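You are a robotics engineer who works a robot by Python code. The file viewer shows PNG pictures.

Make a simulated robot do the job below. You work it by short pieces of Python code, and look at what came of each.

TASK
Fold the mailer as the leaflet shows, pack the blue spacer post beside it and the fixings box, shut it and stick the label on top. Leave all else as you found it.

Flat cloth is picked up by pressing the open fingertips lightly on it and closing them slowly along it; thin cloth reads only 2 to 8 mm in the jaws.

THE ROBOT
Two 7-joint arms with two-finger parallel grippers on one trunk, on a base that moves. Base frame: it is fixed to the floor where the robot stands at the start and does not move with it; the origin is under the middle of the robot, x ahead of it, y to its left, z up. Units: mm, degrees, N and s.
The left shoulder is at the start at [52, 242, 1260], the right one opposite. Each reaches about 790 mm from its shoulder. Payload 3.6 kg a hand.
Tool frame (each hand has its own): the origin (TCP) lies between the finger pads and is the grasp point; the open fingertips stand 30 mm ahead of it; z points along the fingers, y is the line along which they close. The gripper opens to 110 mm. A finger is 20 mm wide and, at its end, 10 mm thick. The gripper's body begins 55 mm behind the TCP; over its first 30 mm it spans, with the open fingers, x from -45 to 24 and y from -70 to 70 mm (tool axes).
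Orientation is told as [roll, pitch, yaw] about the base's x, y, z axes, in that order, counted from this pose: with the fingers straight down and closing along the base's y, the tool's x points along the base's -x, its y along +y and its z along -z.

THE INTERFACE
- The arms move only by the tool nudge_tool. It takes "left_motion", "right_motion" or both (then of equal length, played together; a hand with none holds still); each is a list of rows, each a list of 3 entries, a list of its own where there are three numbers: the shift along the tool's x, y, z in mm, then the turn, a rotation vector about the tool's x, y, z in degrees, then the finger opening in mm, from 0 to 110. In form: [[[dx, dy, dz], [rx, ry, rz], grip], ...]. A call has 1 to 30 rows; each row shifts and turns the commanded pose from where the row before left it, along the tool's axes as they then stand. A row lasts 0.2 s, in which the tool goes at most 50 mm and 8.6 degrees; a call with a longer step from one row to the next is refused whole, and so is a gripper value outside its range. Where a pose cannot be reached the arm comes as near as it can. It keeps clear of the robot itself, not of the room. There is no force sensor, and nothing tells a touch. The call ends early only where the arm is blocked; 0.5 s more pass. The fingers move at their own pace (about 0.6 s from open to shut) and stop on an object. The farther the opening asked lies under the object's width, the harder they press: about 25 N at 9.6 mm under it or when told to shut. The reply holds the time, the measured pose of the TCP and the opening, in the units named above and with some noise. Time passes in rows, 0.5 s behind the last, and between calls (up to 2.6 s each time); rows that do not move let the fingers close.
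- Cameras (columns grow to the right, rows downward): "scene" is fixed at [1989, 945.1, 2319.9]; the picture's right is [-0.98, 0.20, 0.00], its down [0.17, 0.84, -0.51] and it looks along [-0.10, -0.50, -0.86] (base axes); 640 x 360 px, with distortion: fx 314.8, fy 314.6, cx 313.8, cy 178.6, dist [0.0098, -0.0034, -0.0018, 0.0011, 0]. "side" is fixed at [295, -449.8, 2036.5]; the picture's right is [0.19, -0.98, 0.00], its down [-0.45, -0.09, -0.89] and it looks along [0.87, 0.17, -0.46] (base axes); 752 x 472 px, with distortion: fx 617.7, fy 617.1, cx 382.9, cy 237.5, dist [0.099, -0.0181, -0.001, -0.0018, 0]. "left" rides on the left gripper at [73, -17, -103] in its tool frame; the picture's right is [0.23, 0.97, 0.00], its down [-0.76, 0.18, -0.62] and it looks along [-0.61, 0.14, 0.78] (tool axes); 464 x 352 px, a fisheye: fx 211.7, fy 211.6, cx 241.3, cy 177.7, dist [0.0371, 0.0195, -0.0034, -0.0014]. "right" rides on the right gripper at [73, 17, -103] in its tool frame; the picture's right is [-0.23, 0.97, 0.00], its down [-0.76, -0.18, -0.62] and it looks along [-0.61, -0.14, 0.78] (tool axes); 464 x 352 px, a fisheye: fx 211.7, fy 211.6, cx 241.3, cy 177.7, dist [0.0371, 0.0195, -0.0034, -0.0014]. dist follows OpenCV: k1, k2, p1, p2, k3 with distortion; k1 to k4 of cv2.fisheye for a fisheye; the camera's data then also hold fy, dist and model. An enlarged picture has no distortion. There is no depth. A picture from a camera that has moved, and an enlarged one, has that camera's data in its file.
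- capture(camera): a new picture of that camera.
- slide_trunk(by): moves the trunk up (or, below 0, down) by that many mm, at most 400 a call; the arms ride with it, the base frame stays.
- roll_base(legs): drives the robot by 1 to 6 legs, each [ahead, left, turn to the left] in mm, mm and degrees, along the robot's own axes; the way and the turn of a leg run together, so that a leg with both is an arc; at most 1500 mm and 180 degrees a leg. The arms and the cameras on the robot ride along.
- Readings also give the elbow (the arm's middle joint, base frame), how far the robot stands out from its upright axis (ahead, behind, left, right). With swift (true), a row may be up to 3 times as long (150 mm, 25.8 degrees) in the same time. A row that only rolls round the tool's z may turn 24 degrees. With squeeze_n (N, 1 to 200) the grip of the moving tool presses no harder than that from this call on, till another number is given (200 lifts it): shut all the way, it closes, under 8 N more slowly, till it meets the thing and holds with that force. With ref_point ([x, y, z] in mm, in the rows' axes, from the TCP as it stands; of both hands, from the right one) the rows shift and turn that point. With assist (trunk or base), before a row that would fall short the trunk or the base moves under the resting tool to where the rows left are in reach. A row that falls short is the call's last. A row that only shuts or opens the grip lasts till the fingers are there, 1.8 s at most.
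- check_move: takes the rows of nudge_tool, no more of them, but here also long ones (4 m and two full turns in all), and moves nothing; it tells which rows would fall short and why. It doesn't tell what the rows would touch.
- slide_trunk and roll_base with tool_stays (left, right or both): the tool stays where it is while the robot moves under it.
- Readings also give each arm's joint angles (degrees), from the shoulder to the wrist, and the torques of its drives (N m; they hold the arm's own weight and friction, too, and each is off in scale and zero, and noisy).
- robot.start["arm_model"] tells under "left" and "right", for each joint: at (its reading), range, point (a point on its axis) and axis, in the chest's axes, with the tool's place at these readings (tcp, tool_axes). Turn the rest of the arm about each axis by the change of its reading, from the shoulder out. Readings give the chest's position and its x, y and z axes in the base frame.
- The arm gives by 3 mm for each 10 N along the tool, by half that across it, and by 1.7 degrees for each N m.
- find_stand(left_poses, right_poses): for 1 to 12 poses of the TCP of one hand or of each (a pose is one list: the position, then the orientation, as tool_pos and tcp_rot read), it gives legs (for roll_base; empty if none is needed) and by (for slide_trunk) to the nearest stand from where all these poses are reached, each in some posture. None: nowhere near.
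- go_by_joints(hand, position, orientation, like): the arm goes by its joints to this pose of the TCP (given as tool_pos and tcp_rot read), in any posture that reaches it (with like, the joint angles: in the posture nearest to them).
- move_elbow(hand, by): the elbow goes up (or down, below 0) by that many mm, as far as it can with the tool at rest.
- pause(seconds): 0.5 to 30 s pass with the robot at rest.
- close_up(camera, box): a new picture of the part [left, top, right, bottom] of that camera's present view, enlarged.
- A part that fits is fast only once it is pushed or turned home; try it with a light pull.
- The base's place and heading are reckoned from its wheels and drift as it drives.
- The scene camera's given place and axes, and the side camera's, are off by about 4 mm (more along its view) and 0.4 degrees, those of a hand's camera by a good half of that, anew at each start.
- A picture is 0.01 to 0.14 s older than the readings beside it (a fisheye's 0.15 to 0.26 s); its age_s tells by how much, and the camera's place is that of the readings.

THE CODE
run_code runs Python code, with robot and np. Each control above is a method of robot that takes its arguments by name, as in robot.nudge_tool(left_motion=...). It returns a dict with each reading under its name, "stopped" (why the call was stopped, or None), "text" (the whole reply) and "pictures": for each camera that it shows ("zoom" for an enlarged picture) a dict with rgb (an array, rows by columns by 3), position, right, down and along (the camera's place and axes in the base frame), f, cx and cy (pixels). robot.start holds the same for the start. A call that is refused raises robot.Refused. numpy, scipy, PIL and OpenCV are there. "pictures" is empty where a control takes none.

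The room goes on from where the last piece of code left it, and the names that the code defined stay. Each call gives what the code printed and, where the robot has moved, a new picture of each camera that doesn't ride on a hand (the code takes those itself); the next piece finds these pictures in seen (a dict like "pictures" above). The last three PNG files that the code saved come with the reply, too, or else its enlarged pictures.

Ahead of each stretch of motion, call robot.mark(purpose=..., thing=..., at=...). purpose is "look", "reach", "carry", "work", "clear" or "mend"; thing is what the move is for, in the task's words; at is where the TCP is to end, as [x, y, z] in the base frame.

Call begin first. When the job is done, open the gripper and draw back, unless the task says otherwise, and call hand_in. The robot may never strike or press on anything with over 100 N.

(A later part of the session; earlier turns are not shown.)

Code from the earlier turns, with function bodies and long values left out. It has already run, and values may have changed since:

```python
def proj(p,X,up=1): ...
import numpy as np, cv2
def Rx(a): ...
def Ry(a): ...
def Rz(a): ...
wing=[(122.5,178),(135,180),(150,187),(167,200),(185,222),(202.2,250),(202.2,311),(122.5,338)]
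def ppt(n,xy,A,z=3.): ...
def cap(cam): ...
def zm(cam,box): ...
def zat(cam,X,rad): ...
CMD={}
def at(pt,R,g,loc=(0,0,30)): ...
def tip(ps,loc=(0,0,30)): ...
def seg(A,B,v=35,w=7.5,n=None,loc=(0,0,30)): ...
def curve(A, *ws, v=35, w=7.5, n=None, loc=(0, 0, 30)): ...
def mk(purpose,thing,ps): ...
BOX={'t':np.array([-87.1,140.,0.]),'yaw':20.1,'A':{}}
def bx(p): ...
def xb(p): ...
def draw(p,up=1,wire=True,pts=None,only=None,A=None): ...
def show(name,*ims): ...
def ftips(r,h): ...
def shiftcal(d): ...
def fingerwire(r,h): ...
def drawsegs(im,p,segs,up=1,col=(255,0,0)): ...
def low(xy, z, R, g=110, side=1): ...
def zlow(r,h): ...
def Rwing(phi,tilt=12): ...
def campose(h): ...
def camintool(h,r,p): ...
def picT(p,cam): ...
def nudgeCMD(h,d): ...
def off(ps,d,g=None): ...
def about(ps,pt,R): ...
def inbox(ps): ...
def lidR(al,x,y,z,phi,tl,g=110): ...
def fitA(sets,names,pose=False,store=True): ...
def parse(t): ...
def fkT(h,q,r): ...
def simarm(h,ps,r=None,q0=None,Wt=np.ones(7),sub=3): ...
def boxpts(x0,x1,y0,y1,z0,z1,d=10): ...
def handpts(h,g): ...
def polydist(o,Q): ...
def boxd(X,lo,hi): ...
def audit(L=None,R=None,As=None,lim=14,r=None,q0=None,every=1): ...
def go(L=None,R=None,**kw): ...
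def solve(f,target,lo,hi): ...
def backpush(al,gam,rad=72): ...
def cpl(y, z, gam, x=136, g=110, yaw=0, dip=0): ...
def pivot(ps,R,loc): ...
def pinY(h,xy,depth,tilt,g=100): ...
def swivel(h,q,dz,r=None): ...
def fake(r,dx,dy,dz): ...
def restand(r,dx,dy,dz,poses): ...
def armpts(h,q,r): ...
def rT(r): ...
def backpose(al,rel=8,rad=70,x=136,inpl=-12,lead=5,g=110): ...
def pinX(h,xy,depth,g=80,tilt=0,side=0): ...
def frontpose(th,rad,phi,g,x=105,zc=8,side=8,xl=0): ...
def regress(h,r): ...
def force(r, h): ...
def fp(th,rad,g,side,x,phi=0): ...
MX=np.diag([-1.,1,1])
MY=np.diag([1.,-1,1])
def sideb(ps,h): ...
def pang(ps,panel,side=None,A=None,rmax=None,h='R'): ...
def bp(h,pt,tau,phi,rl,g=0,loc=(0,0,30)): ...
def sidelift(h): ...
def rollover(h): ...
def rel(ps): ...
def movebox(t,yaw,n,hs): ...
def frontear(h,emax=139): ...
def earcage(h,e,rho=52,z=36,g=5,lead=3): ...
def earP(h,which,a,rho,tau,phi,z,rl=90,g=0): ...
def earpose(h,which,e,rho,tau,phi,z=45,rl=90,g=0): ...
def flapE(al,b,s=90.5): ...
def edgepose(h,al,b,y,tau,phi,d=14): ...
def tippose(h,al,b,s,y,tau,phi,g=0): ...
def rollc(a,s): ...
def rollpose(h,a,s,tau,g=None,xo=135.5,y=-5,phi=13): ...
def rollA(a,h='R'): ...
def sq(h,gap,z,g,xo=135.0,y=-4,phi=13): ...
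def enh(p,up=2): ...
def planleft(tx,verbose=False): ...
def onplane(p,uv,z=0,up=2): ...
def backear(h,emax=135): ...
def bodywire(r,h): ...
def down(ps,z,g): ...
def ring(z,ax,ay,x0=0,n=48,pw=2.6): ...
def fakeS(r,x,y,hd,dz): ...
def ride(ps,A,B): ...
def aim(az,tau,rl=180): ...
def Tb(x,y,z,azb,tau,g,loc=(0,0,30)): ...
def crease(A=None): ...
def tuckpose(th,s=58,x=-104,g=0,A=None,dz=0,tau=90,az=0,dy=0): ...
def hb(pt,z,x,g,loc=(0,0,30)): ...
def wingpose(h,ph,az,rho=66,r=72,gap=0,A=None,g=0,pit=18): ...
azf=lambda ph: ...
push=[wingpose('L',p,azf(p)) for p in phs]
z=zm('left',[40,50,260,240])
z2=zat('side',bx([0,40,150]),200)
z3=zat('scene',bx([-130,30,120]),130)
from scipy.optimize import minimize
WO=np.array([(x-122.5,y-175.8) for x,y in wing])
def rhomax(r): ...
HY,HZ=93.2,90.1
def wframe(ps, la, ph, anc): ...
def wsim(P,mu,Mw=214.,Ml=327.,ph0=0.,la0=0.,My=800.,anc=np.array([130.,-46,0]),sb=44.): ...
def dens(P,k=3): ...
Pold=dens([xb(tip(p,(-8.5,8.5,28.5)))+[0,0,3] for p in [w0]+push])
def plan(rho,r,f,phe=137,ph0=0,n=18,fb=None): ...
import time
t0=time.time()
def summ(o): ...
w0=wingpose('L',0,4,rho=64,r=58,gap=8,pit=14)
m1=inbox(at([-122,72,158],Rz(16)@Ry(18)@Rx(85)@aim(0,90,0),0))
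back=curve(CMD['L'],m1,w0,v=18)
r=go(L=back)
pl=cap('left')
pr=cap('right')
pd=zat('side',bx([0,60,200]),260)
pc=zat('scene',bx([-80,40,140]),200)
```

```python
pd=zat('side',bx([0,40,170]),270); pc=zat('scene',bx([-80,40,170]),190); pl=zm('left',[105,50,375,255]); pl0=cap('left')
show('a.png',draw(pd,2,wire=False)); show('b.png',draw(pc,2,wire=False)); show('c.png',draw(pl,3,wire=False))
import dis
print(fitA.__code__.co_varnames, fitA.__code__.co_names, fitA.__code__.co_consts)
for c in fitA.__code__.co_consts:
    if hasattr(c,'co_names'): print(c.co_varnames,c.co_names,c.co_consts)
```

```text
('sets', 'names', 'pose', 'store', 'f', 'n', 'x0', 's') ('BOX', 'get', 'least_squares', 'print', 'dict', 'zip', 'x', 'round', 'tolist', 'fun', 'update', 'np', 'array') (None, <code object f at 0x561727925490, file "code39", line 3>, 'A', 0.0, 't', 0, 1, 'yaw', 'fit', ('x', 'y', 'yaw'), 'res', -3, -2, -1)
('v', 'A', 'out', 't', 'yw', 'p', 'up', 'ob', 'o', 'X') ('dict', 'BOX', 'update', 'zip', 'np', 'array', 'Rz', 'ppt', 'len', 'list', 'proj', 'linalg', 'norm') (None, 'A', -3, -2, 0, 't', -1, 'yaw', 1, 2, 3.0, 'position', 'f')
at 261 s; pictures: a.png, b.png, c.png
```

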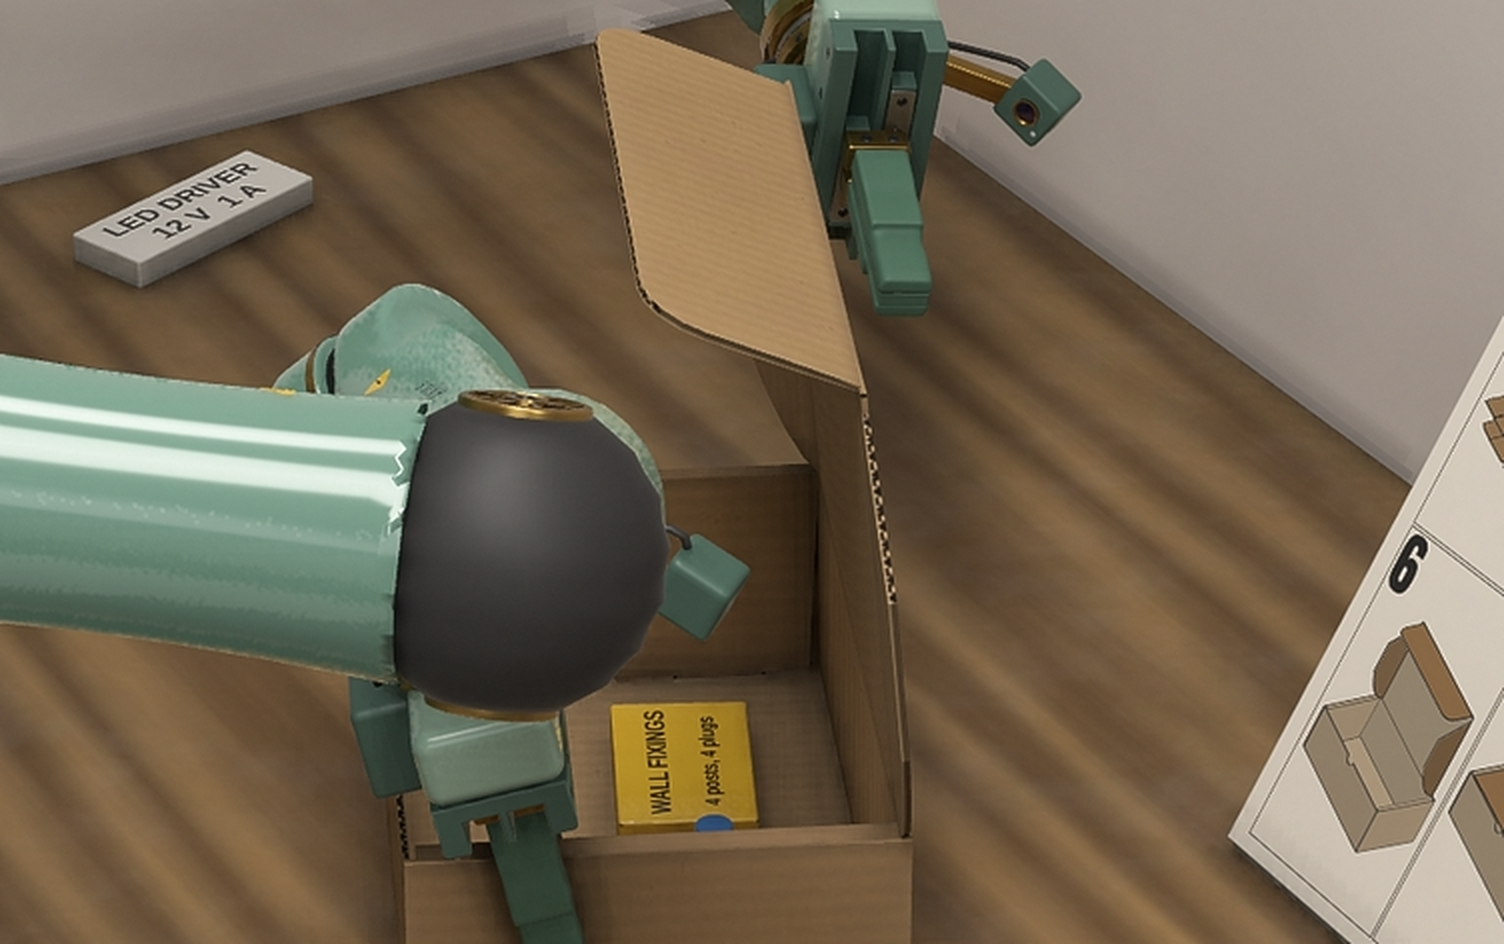

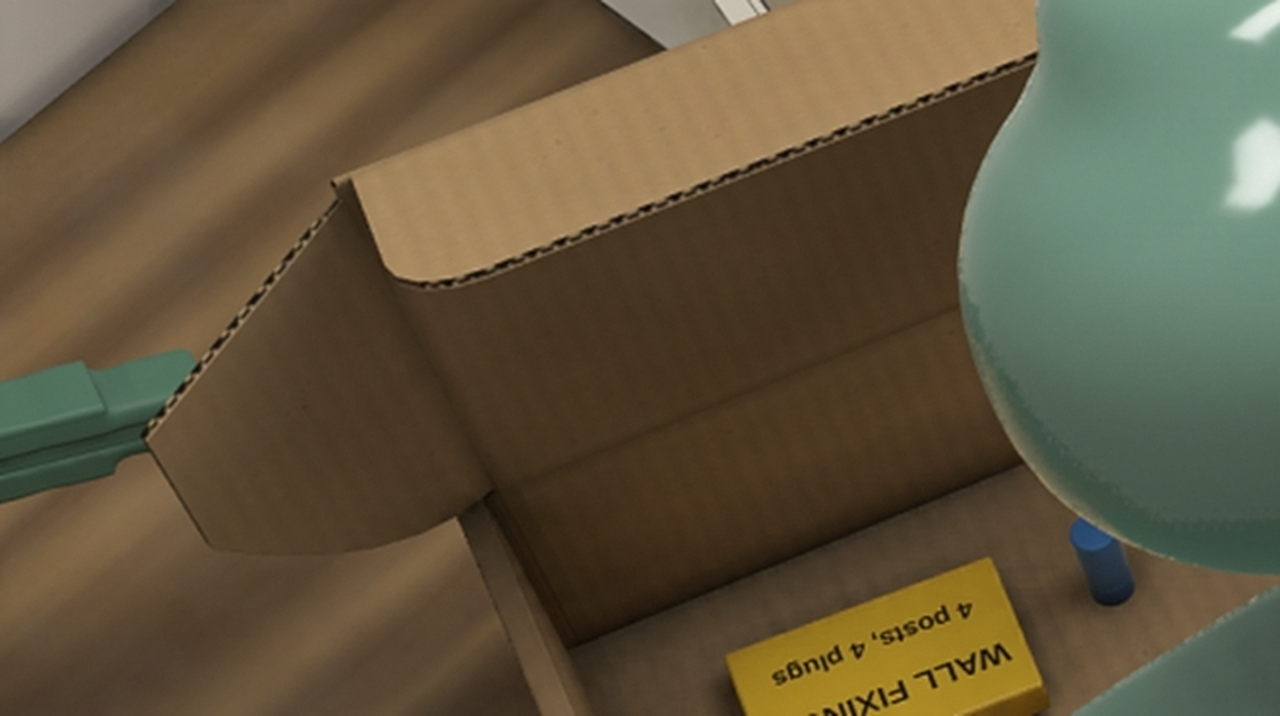

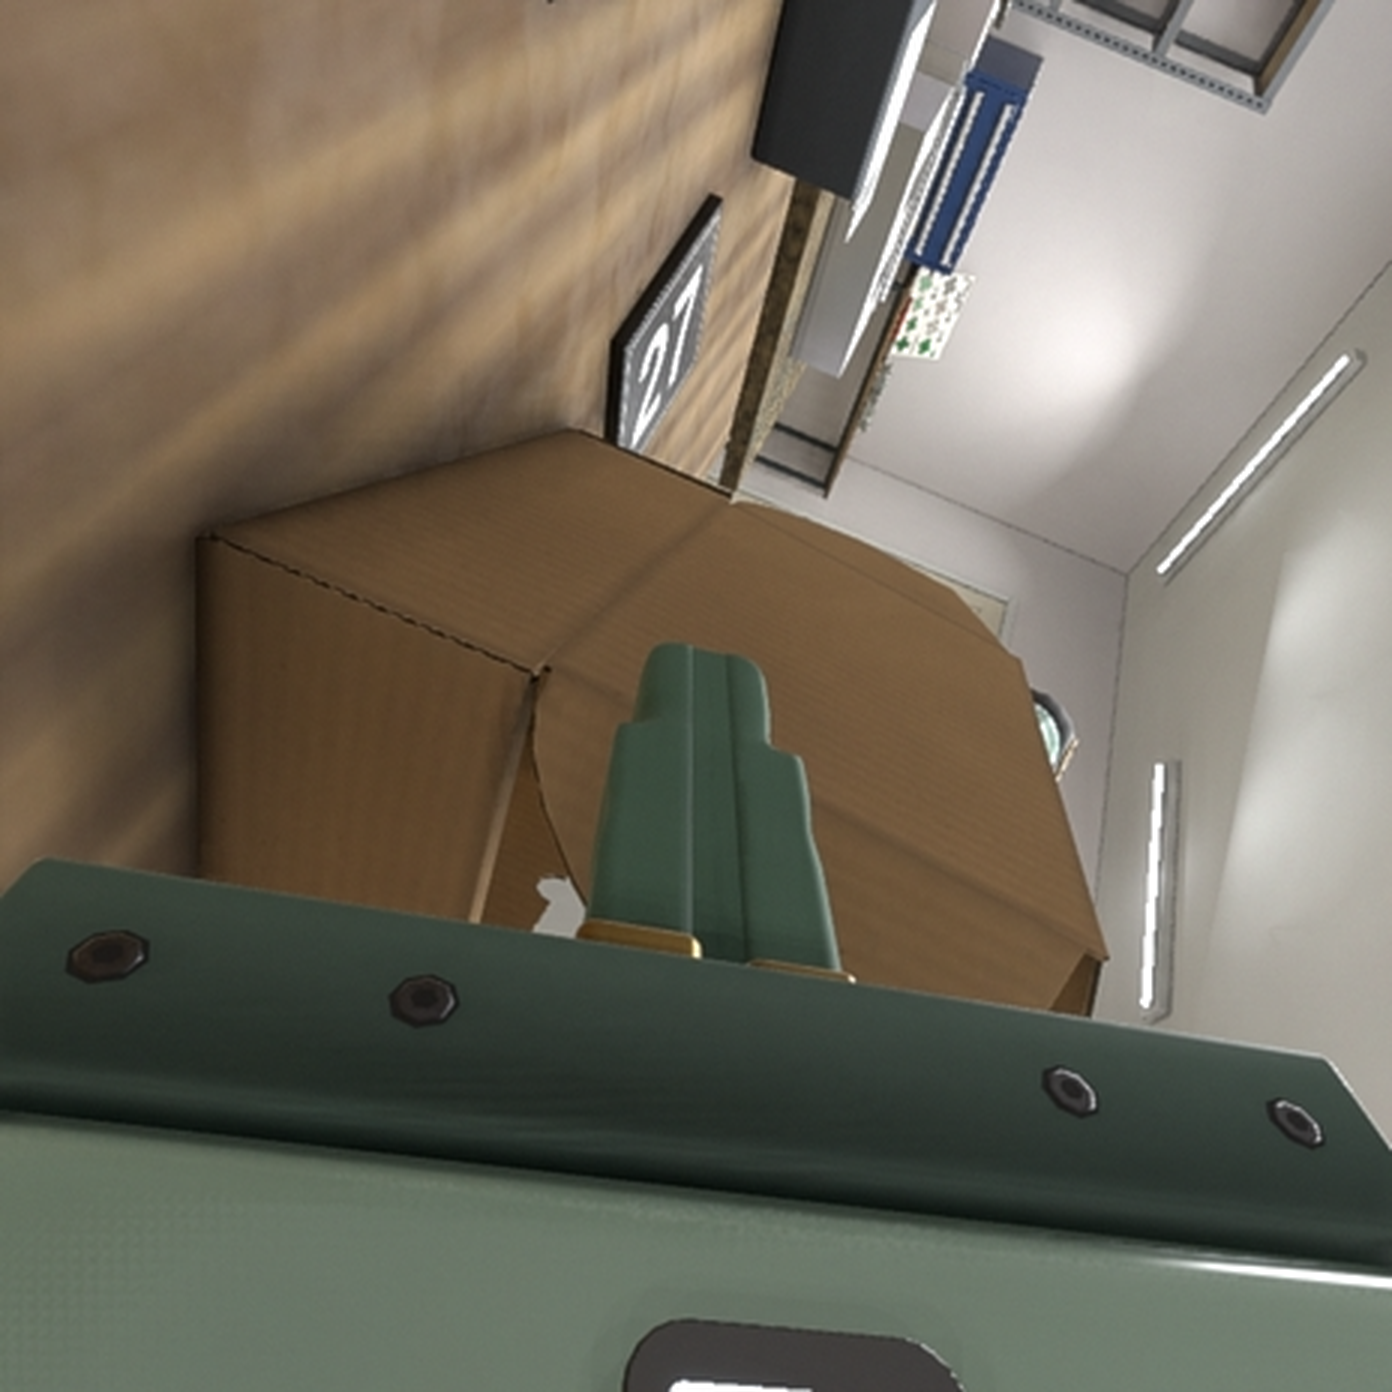

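```python
from scipy.optimize import least_squares
def fit2(sets,names,yaw=False,prior=6.,store=True):
    # crease angles, plus a shift of the box as each camera sees it
    A0=BOX['A']; n=len(names); m=len(sets)
    def f(v):
        A=dict(A0); A.update(zip(names,v[:n])); out=[]; yw=BOX['yaw']+(v[-1] if yaw else 0)
        for k,(p,up,ob) in enumerate(sets):
            d=v[n+3*k:n+3*k+3]
            for o in ob:
                X=BOX['t']+Rz(yw)@(ppt(o[0],o[1],A,o[3] if len(o)>3 else 1.5)+d)
                out+=list((proj(p,X,up)[0]-o[2])/up*np.linalg.norm(X-p['position'])/p['f'])
            out+=list(d/prior)
        return np.array(out)
    s=least_squares(f,[A0.get(k,0.) for k in names]+[0.]*(3*m+(1 if yaw else 0)))
    print(dict(zip(names,s.x[:n].round(1).tolist())),'shifts',s.x[n:n+3*m].reshape(-1,3).round(1).tolist(),'dyaw',s.x[-1].round(2) if yaw else 0); print('res',s.fun.round(1))
    if store: A0.update(zip(names,s.x[:n].tolist()))
    return s.x
sets=[(pd,2,[('lid',(122.5,344.7),(862,392),0),('lid',(-122.5,344.7),(788,82),0),('sideR',(221.5,88.3),(912,840),0),('sideR',(221.5,-88.3),(405,860),0),('wingR',(202.2,311),(893,602)),('wingR',(202.2,250),(905,762)),('tuck',(118,408),(690,335),0)]),
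(pc,2,[('lid',(-122.5,344.7),(335,183)),('wingL',(-202.2,311),(147,438)),('wingL',(-202.2,250),(210,547)),('base',(-125.4,85.5),(570,648),3),('tuck',(-118,408),(384,262),0)]),
(pl,3,[('back',(-131,87),(212,536),0),('back',(-131,175.8),(537,676),0),('back',(131,175.8),(733,500),0),('back',(131,87),(578,430),0),('lid',(-122.5,344.7),(1107,957),0),('wingR',(202.2,311),(1020,660),0),('wingR',(202.2,250),(960,592),0)])]
x=fit2(sets,['back','lid','wingL','wingR','tuck'],yaw=True)
```

```text
{'back': 89.7, 'lid': 9.4, 'wingL': 24.8, 'wingR': -2.7, 'tuck': 53.1} shifts [[-4.5, 3.8, 7.3], [-11.1, -15.4, 13.5], [-26.2, 0.4, 15.7]] dyaw -1.39
res [ -4.9   3.7   8.1   0.5   2.1   1.    0.6  -2.9  -3.2   2.3   1.4   1.2  -4.2  -5.5  -0.7   0.6   1.2   2.9   2.5   0.4   1.6   0.2  -2.3  -2.4
  -5.   -1.    2.8  -1.9  -2.6   2.2  -0.    1.4   9.2   4.2  14.5   7.1   7.9   7.3  22.2  24.6 -20.4 -26.4 -38.3 -19.7  -4.4   0.1   2.6]
at 261 s; pictures: none, as the robot has not moved
```

```python
sets[2]=(pl,3,[('back',(-131,87),(212,536),0),('back',(-131,175.8),(537,676),0),('back',(131,175.8),(733,500),0),('back',(131,87),(578,430),0),('lid',(-122.5,344.7),(1107,957),0),('lid',(122.5,344.7),(1020,660),0),('wingR',(202.2,311),(960,592),0)])
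x=fit2(sets,['back','lid','wingL','wingR','tuck'],yaw=True)
on=['lid','tuck','wingL','wingR','back','sideL','sideR']
show('a.png',draw(pd,1.3,only=on),draw(pc,1.4,only=on)); show('c.png',draw(pl,2,only=on))
```

```text
{'back': 91.2, 'lid': 4.4, 'wingL': 23.8, 'wingR': 0.3, 'tuck': 59.9} shifts [[-8.3, -3.0, 4.0], [-10.2, -7.7, 4.2], [1.1, -5.3, -1.6]] dyaw 0.78
res [ 0.3  2.3  4.1 -0.4 -0.5 -0.1 -1.3 -0.3 -1.4  1.4 -0.5  0.5 -0.5 -3.1 -1.4 -0.5  0.7  1.2 -0.4 -0.  -0.1  0.7 -0.7 -2.6 -1.2  0.9  2.1 -1.7 -1.3
  0.7  1.2  0.7 -0.7  1.2  1.  -0.6 -1.  -1.3 -2.3  1.4  1.3  0.5  0.4 -1.9  0.2 -0.9 -0.3]
at 261 s; pictures: a.png, c.png
```

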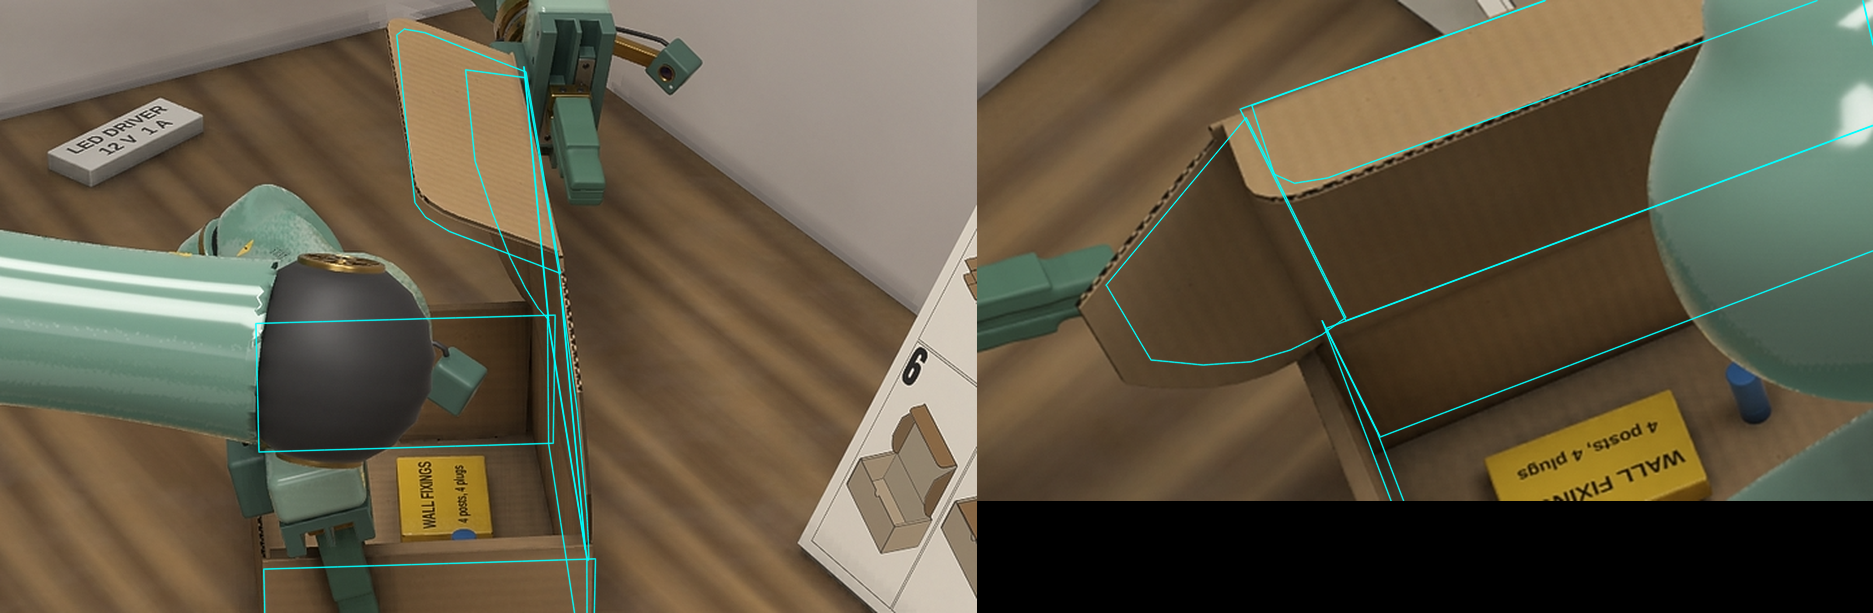

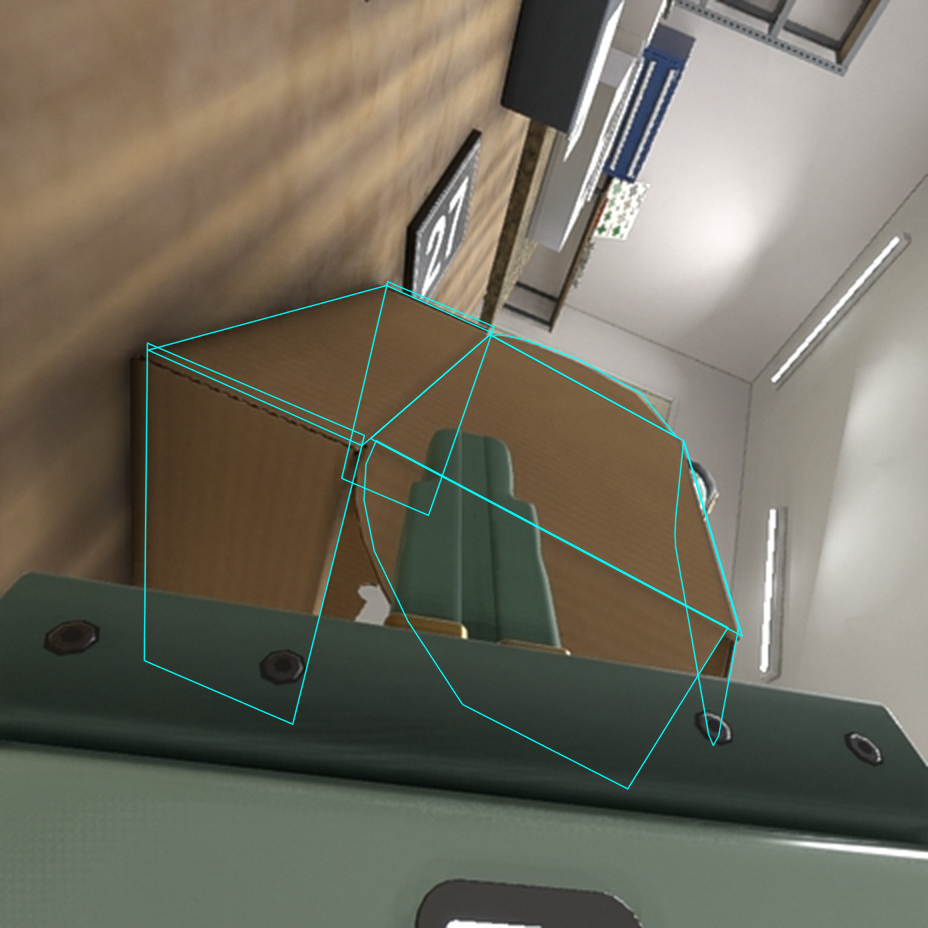

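```python
BOX['yaw']=-25.8; BOX['t']=bx([0.5,-4.6,0])
HY,HZ=85.2,90.3; T0=1.2
def wframe(ps,la,ph,anc):
    t=np.radians(la-4); p=np.radians(ph)
    er=np.array([0,-np.sin(t),np.cos(t)]); f=np.array([0,-np.cos(t),-np.sin(t)]); ex=np.array([-1.,0,0])
    eo=ex*np.cos(p)+f*np.sin(p); n=ex*np.sin(p)-f*np.cos(p)
    o=np.array([-122.5,HY,HZ]); Z=Rz(ps) if ps else np.eye(3)
    return Z@(o-anc)+anc,Z@np.stack([eo,er,n],1)
# in wsim/wframe the lid's tilt from upright is la-4
def plan(rho,r,f,phs,ph0,la0,fb=0.3):
    P=[];L=[]
    for ph in phs:
        M=214*np.clip((ph-ph0)/40,0,1); la=M*np.cos(np.radians(ph))*r/rho/327*40
        la=la0+la*(f if la>0 else fb)
        o,R=wframe(0,la,ph,np.zeros(3)); P.append(o+R@np.array([rho,r,1.5])); L.append(la)
    return np.array(P),np.array(L)
for rho,r,f in [(60,56,.9),(56,50,.9),(64,62,.9)]:
    P,L=plan(rho,r,f,np.linspace(24,139,30),24,9.6)
    for mu,Mw,dy,My in [(0.3,214,0,800),(0.7,214,0,800),(0.3,300,4,600),(0.6,300,4,600),(1,214,-4,800)]:
        print(rho,r,f,'|',mu,Mw,dy,My,summ(wsim(P+[0,dy,0],mu,Mw=Mw,ph0=24,la0=9.6,My=My,sb=40)))
```

```text
60 56 0.9 | 0.3 214 0 800 la 19/2 psi 0.3/-1.2 ph 132 rho 59-63 r 54-57 clr -0.0 edge 4
60 56 0.9 | 0.7 214 0 800 la 19/4 psi 0.1/-1.0 ph 135 rho 60-61 r 56-56 clr -0.0 edge 7
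60 56 0.9 | 0.3 300 4 600 la 20/3 psi 0.5/-5.3 ph 122 rho 55-68 r 55-57 clr -0.0 edge -0
60 56 0.9 | 0.6 300 4 600 la 19/4 psi 0.2/-3.4 ph 128 rho 57-63 r 55-56 clr 0.1 edge 5
60 56 0.9 | 1 214 -4 800 la 20/5 psi 0.4/-0.8 ph 134 rho 61-63 r 57-57 clr -0.1 edge 6
56 50 0.9 | 0.3 214 0 800 la 19/3 psi 0.3/-1.3 ph 132 rho 55-59 r 49-51 clr 0.1 edge 5
56 50 0.9 | 0.7 214 0 800 la 19/5 psi 0.1/-1.0 ph 134 rho 56-57 r 50-50 clr 0.1 edge 8
56 50 0.9 | 0.3 300 4 600 la 19/4 psi 0.5/-5.8 ph 120 rho 51-65 r 49-51 clr 0.1 edge -0
56 50 0.9 | 0.6 300 4 600 la 19/4 psi 0.2/-3.8 ph 126 rho 53-60 r 49-50 clr 0.2 edge 5
56 50 0.9 | 1 214 -4 800 la 19/6 psi 0.4/-0.8 ph 133 rho 57-59 r 50-51 clr -0.0 edge 6
64 62 0.9 | 0.3 214 0 800 la 20/1 psi 0.3/-1.1 ph 133 rho 63-68 r 60-63 clr -0.1 edge 3
64 62 0.9 | 0.7 214 0 800 la 20/4 psi 0.1/-0.9 ph 135 rho 64-65 r 62-62 clr -0.1 edge 7
64 62 0.9 | 0.3 300 4 600 la 20/2 psi 0.5/-4.8 ph 125 rho 59-71 r 60-63 clr -0.1 edge -0
64 62 0.9 | 0.6 300 4 600 la 20/3 psi 0.2/-3.0 ph 130 rho 61-66 r 61-62 clr -0.0 edge 5
64 62 0.9 | 1 214 -4 800 la 20/5 psi 0.4/-0.7 ph 134 rho 65-67 r 63-63 clr -0.2 edge 6
at 261 s; pictures: none, as the robot has not moved
```

```python
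def wingpath(h,phs,ph0,lid0,f=.85,fb=.3,rho=60,r=62,az0=8,az1=18,pit=14,gap=0,dr=10):
    out=[];As=[]
    for ph in phs:
        M=214*np.clip((ph-ph0)/40,0,1); la=M*np.cos(np.radians(ph))*r/rho/327*40
        A=dict(BOX['A']); A['lid']=lid0+la*(f if la>0 else fb); A['wingL']=ph
        az=np.interp(ph,[20,137],[az0,az1])
        R=Rx(5)@Rz(az)@Ry(pit)@Rx(90)@aim(0,90,0)
        e=-1 if ph<=90+az else 1
        rr=np.interp(ph,[80,90+az],[rho,rho+17-dr]) if e<0 else rho-dr
        p=ppt('wingL',(-122.5-rr,175.8+r),A,-1.5-gap)
        ps=at(p,R,0,(8.5*e,8.5,28.5))
        out.append(inbox(ps if h=='L' else (MX@ps[0],MX@ps[1]@MY,ps[2]))); As.append({'lid':A['lid'],'wing'+h:ph})
    return out,As
phs=np.linspace(24,96,10)
push,As=wingpath('L',phs,24,4.4)
push=[off(p,[0,0,1.5],0) for p in push]
pre=seg(CMD['L'],push[0],v=20)[:-1]
p2,As2=wingpath('L',np.linspace(96,139,7)[1:],24,4.4)
q=audit(L=pre+push+p2,As=[{}]*len(pre)+As+As2,lim=12)
print([round(float(pang(p,'wingL',h='L',A=dict(BOX['A'],**a))),1) for p,a in zip(push+p2,As+As2)])
S=simarm('L',pre+push+p2); ex=min(s[1][0] for s in S); print(ex,[xb(tip(p)).round().tolist() for p in push+p2])
if ex>-452:
    mk('work','mailer left wing',push[-1]); r=go(L=pre+push); print(force(r,'L'),force(r,'R'))
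    A=dict(BOX['A'],**As[-1])
    pl=cap('left'); pd=zat('side',bx([0,40,170]),270); pc=zat('scene',bx([-80,40,170]),190)
    on=['lid','tuck','wingL','back','sideL']
    show('a.png',draw(pl,1.8,only=on,A=A),draw(pd,1.3,only=on,A=A)); show('b.png',draw(pc,2,only=on,A=A))
```

```text
19 rows; near: L fing-wingL 0@3, L arm-wall 28@11, R fing-earFR 0@0, R fing-sideR 0@0, R fing-topR 0@0, R fing-inR 0@0, R arm-tuck -15@9
  L q end [56, 67, -73, 108, -25, 33, -27] margin [100, 75, 70, 36, 118, 76, 132] min|j6| 32 maxdq 7 err 0.0 0.0 elb [-426.  189.  287.]
[24.3, 32.3, 40.3, 48.4, 56.5, 64.6, 72.6, 80.7, 88.6, 96.5, 103.5, 110.8, 118.1, 125.4, 132.7, 139.9]
-444.34034824446303 [[-180.0, 67.0, 144.0], [-177.0, 55.0, 140.0], [-172.0, 45.0, 137.0], [-167.0, 37.0, 133.0], [-161.0, 31.0, 130.0], [-154.0, 27.0, 129.0], [-146.0, 26.0, 132.0], [-138.0, 26.0, 135.0], [-130.0, 25.0, 139.0], [-121.0, 25.0, 140.0], [-113.0, 25.0, 140.0], [-106.0, 27.0, 141.0], [-100.0, 30.0, 142.0], [-95.0, 34.0, 142.0], [-89.0, 38.0, 143.0], [-85.0, 43.0, 143.0]]
L tip [-12.4 290.7 140.1] err [ 0.1 -0.3 -0.2] rot [-0.1  0.2  0.3] w 0.0 elb [-445.  176.  297.] q [55, 73, -73, 106, -25, 44, -34]
R tip [188.5 130.4  47.1] err [ 1.1 -0.   0. ] rot [0.1 0.3 0.4] w 8.9 elb [415. -15. 366.] q [100, 20, -113, 118, -140, 87, 79]
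[-1.1 -2.4  0.6] [-1.3  4.3 -1. ]
at 264 s; pictures: scene, side, a.png, b.png
```

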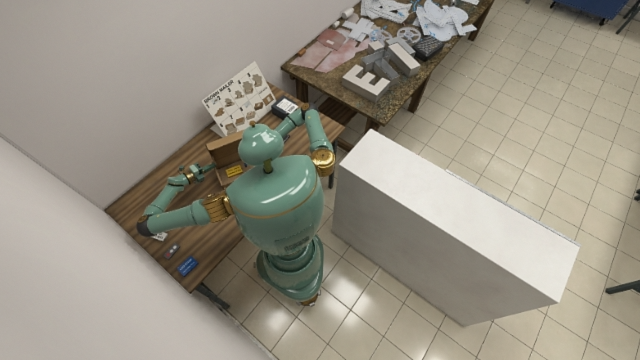

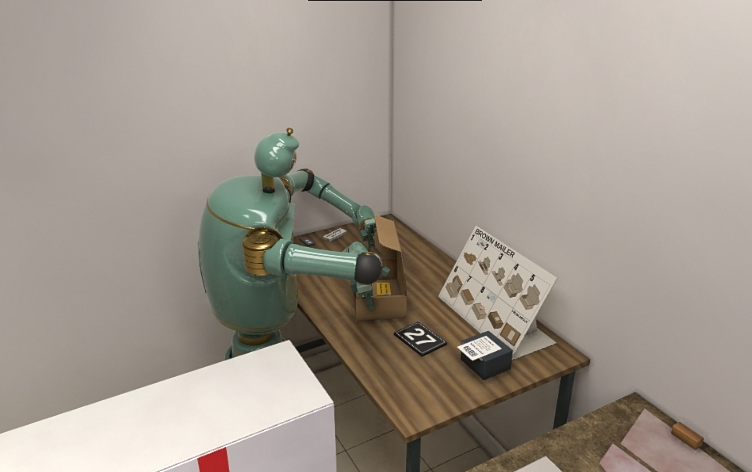

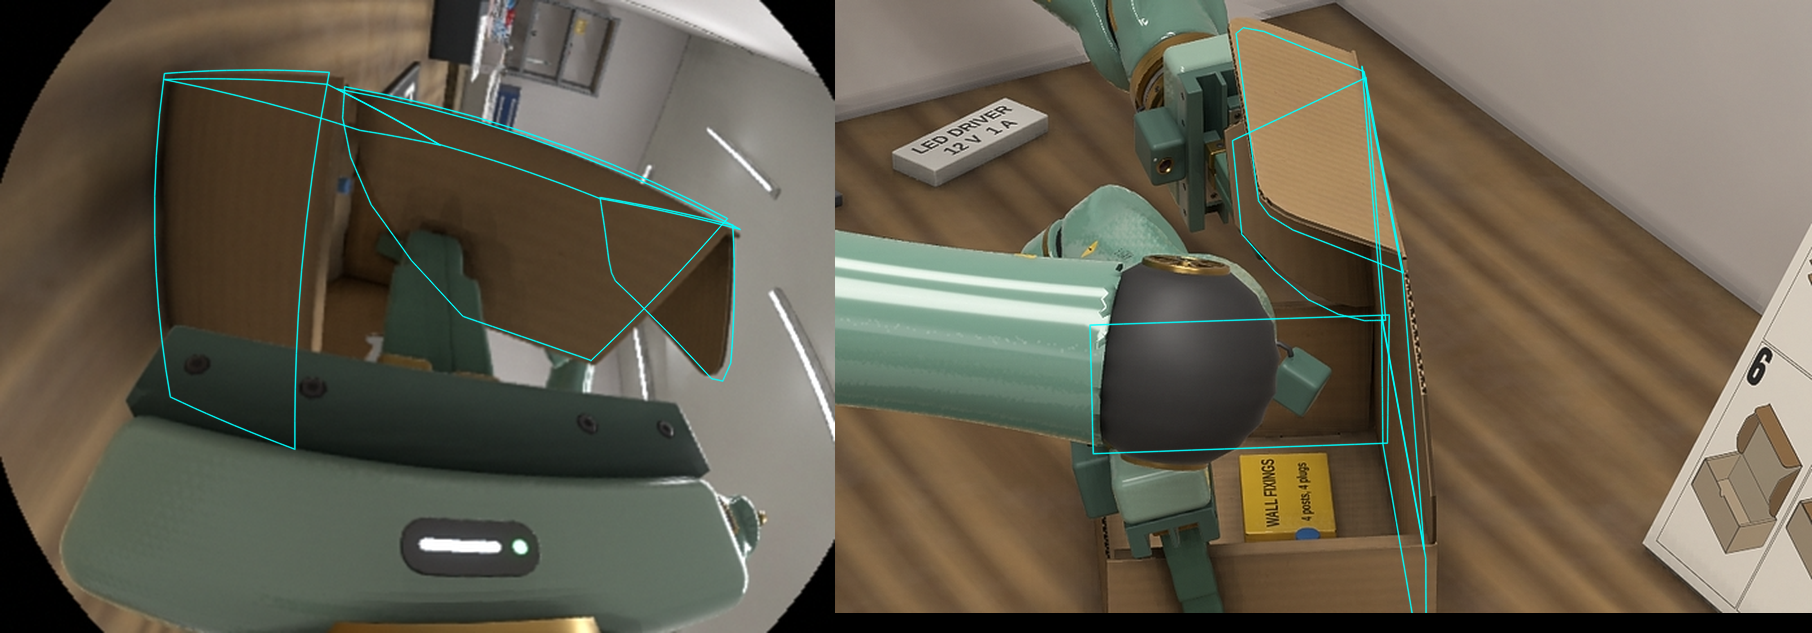

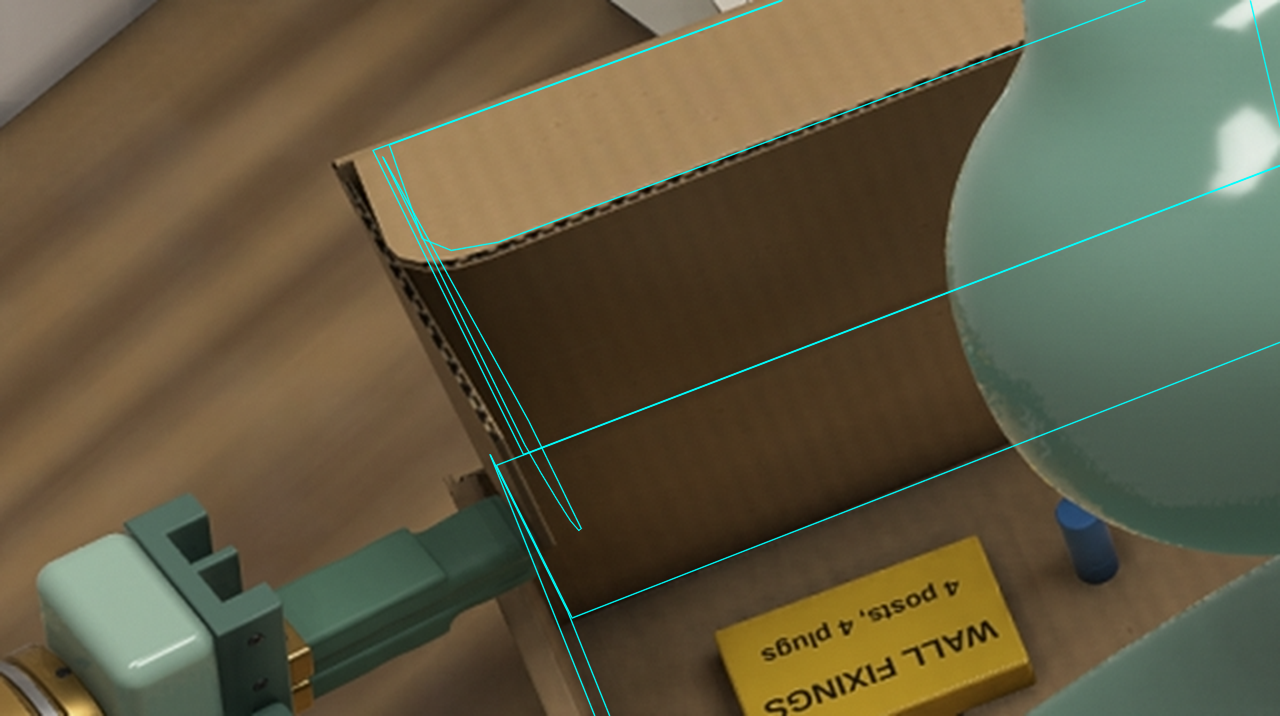

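```python
p2,As2=wingpath('L',np.linspace(96,135,7)[1:],24,4.4)
mk('work','mailer left wing',p2[-1]); r=go(L=p2); print(force(r,'L'),force(r,'R'))
A=dict(BOX['A'],**As2[-1])
pl=cap('left'); pd=zat('side',bx([0,40,170]),270); pc=zat('scene',bx([-80,40,170]),190)
show('a.png',draw(pl,1.8,only=on,A=A),draw(pd,1.3,only=on,A=A)); show('b.png',draw(pc,2,only=on,A=A))
```

```text
L tip [ 26.7 291.  141.5] err [ 1.5  0.5 -1.6] rot [0.1 0.1 0.3] w 0.0 elb [-425.  186.  289.] q [56, 68, -73, 108, -25, 33, -27]
R tip [189.2 130.4  46.8] err [ 1.8  0.1 -0.2] rot [-0.   0.4 -0.5] w 8.9 elb [415. -15. 366.] q [99, 20, -113, 118, -140, 87, 80]
[ 0.7 -2.5  0.3] [-3.3  1.8  1.9]
at 266 s; pictures: scene, side, a.png, b.png
```

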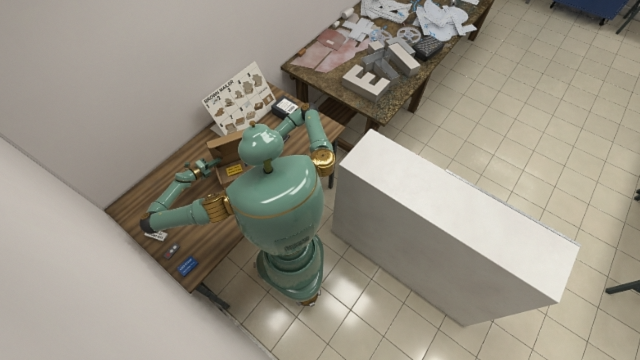

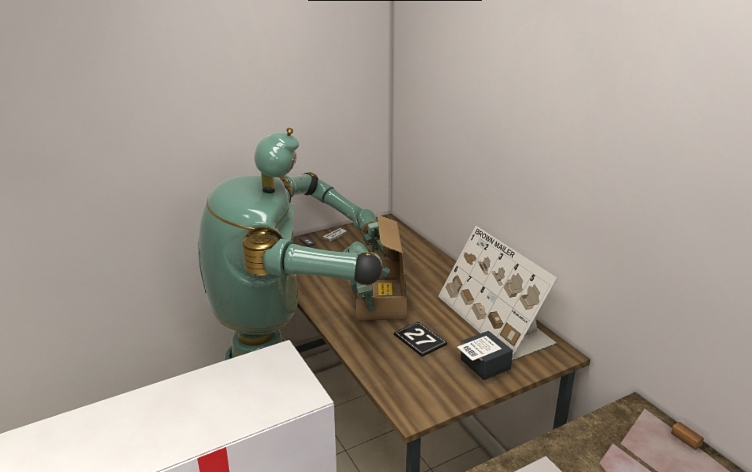

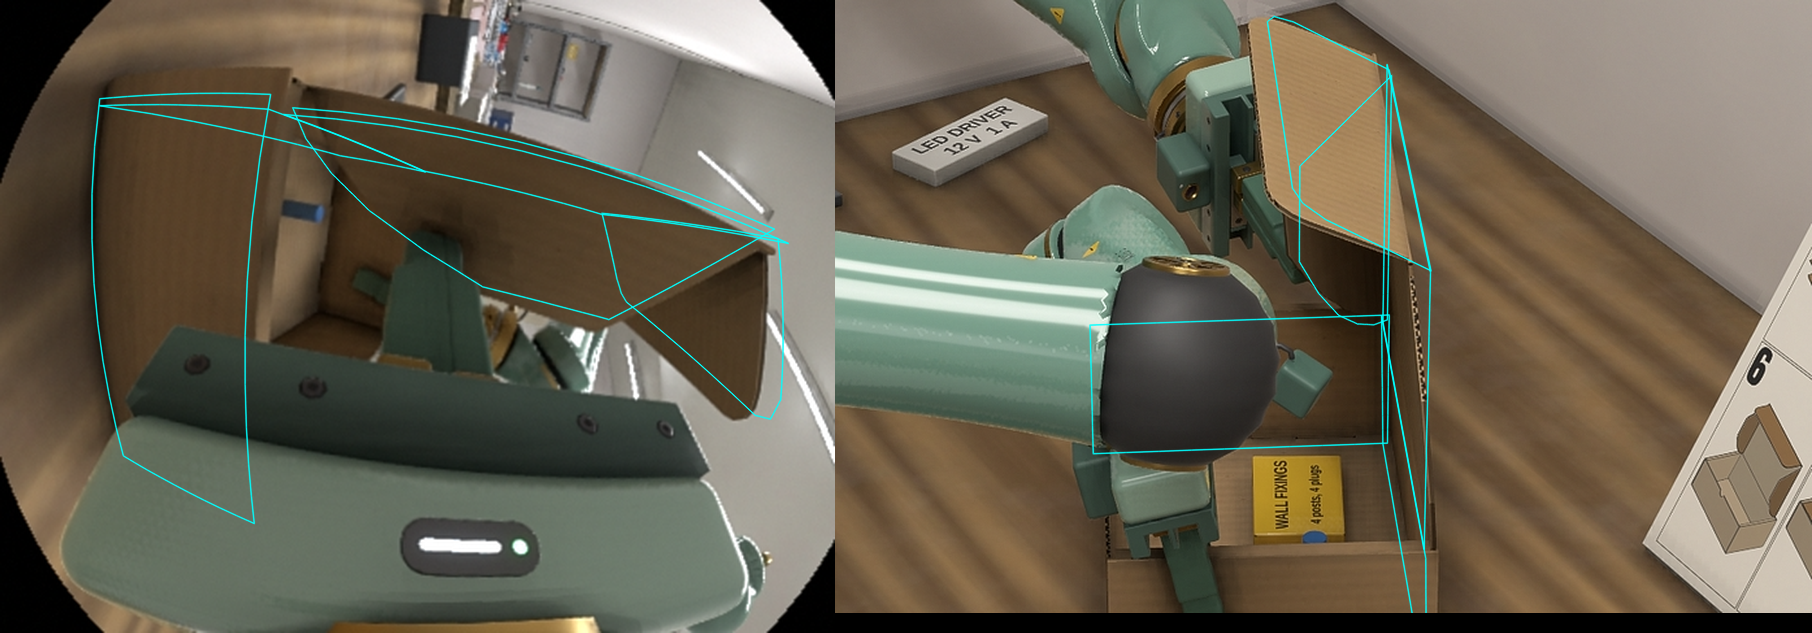

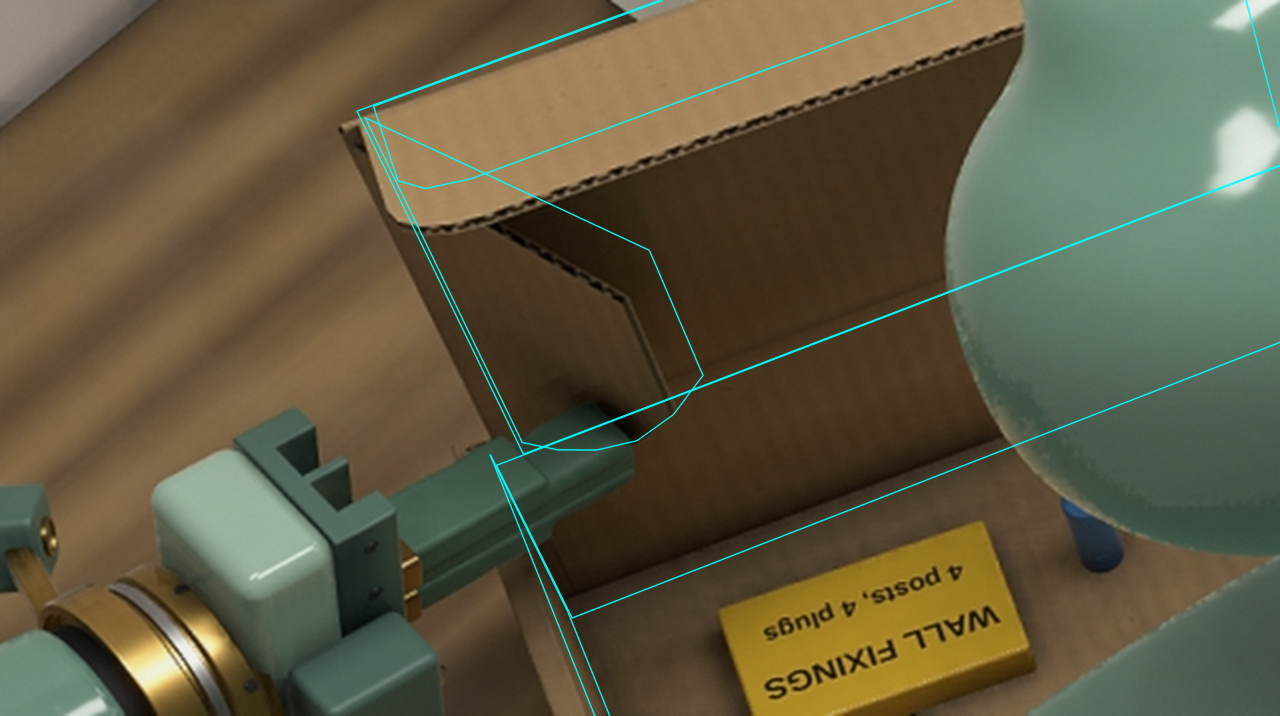

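```python
BOX['A']['wingL']=130
sets=[(pc,2,[('lid',(-122.5,344.7),(342,130)),('wingL',(-202.2,311),(627,299)),('wingL',(-202.2,250),(676,412)),('base',(-125.4,85.5),(555,603),3),('tuck',(-118,408),(388,207),0)]),
(pl,1.8,[('sideL',(-221.5,88.3),(292,68),0),('sideL',(-133,88.3),(112,78),0),('lid',(-122.5,344.7),(776,251),0),('wingL',(-202.2,311),(607,328),0)]),
(pd,1.3,[('lid',(122.5,344.7),(1408-835,257),0),('lid',(-122.5,344.7),(1375-835,55),0),('sideR',(221.5,88.3),(1437-835,550),0),('sideR',(221.5,-88.3),(1108-835,560),0)])]
x=fit2(sets,['lid','wingL'],yaw=True,store=False)
```

```text
{'lid': 3.2, 'wingL': 132.0} shifts [[-6.5, 1.7, 5.1], [5.8, 8.1, 3.8], [-5.9, 2.5, 4.5]] dyaw -0.35
res [-0.6  0.8 -0.3 -0.9 -0.2 -1.4  2.4 -0.7 -1.2  2.2 -1.1  0.3  0.8  0.   0.3  1.1 -0.2  2.4 -1.3 -3.   1.7  1.   1.4  0.6  2.4  1.9 -0.8 -0.8 -0.1
 -0.8 -1.5 -0.1 -1.   0.4  0.7]
at 266 s; pictures: none, as the robot has not moved
```

```python
p3,As3=wingpath('L',[138,140.5],24,4.4)
ret,_=wingpath('L',[128,114,100,86,76],24,4.4,f=0,fb=0)
mk('work','mailer left wing',p3[-1]); r=go(L=p3+[p3[-1]]+ret); print(force(r,'L'),force(r,'R'))
A=dict(BOX['A'],wingL=90)
pl=cap('left'); pr=cap('right'); pd=zat('side',bx([0,40,170]),270); pc=zat('scene',bx([-80,40,170]),190)
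show('a.png',draw(pl,1.8,only=on,A=A),draw(pd,1.3,only=on,A=A)); show('b.png',draw(pc,2,only=on,A=A)); show('c.png',draw(pr,2,only=['lid','wingL','back','inL','topR','front'],A=A))
```

```text
L tip [-27.2 306.8 136.1] err [ 1.4  0.9 -2.4] rot [0.  0.1 0.5] w 0.0 elb [-442.  177.  298.] q [55, 72, -71, 101, -28, 51, -36]
R tip [188.4 130.8  47.1] err [0.9 0.4 0. ] rot [ 0.   0.1 -0.3] w 8.9 elb [415. -18. 366.] q [100, 20, -113, 118, -140, 87, 80]
[ 0.1 -0.3 -1. ] [-0.7  0.4  0.8]
at 268 s; pictures: scene, side, a.png, b.png, c.png
```

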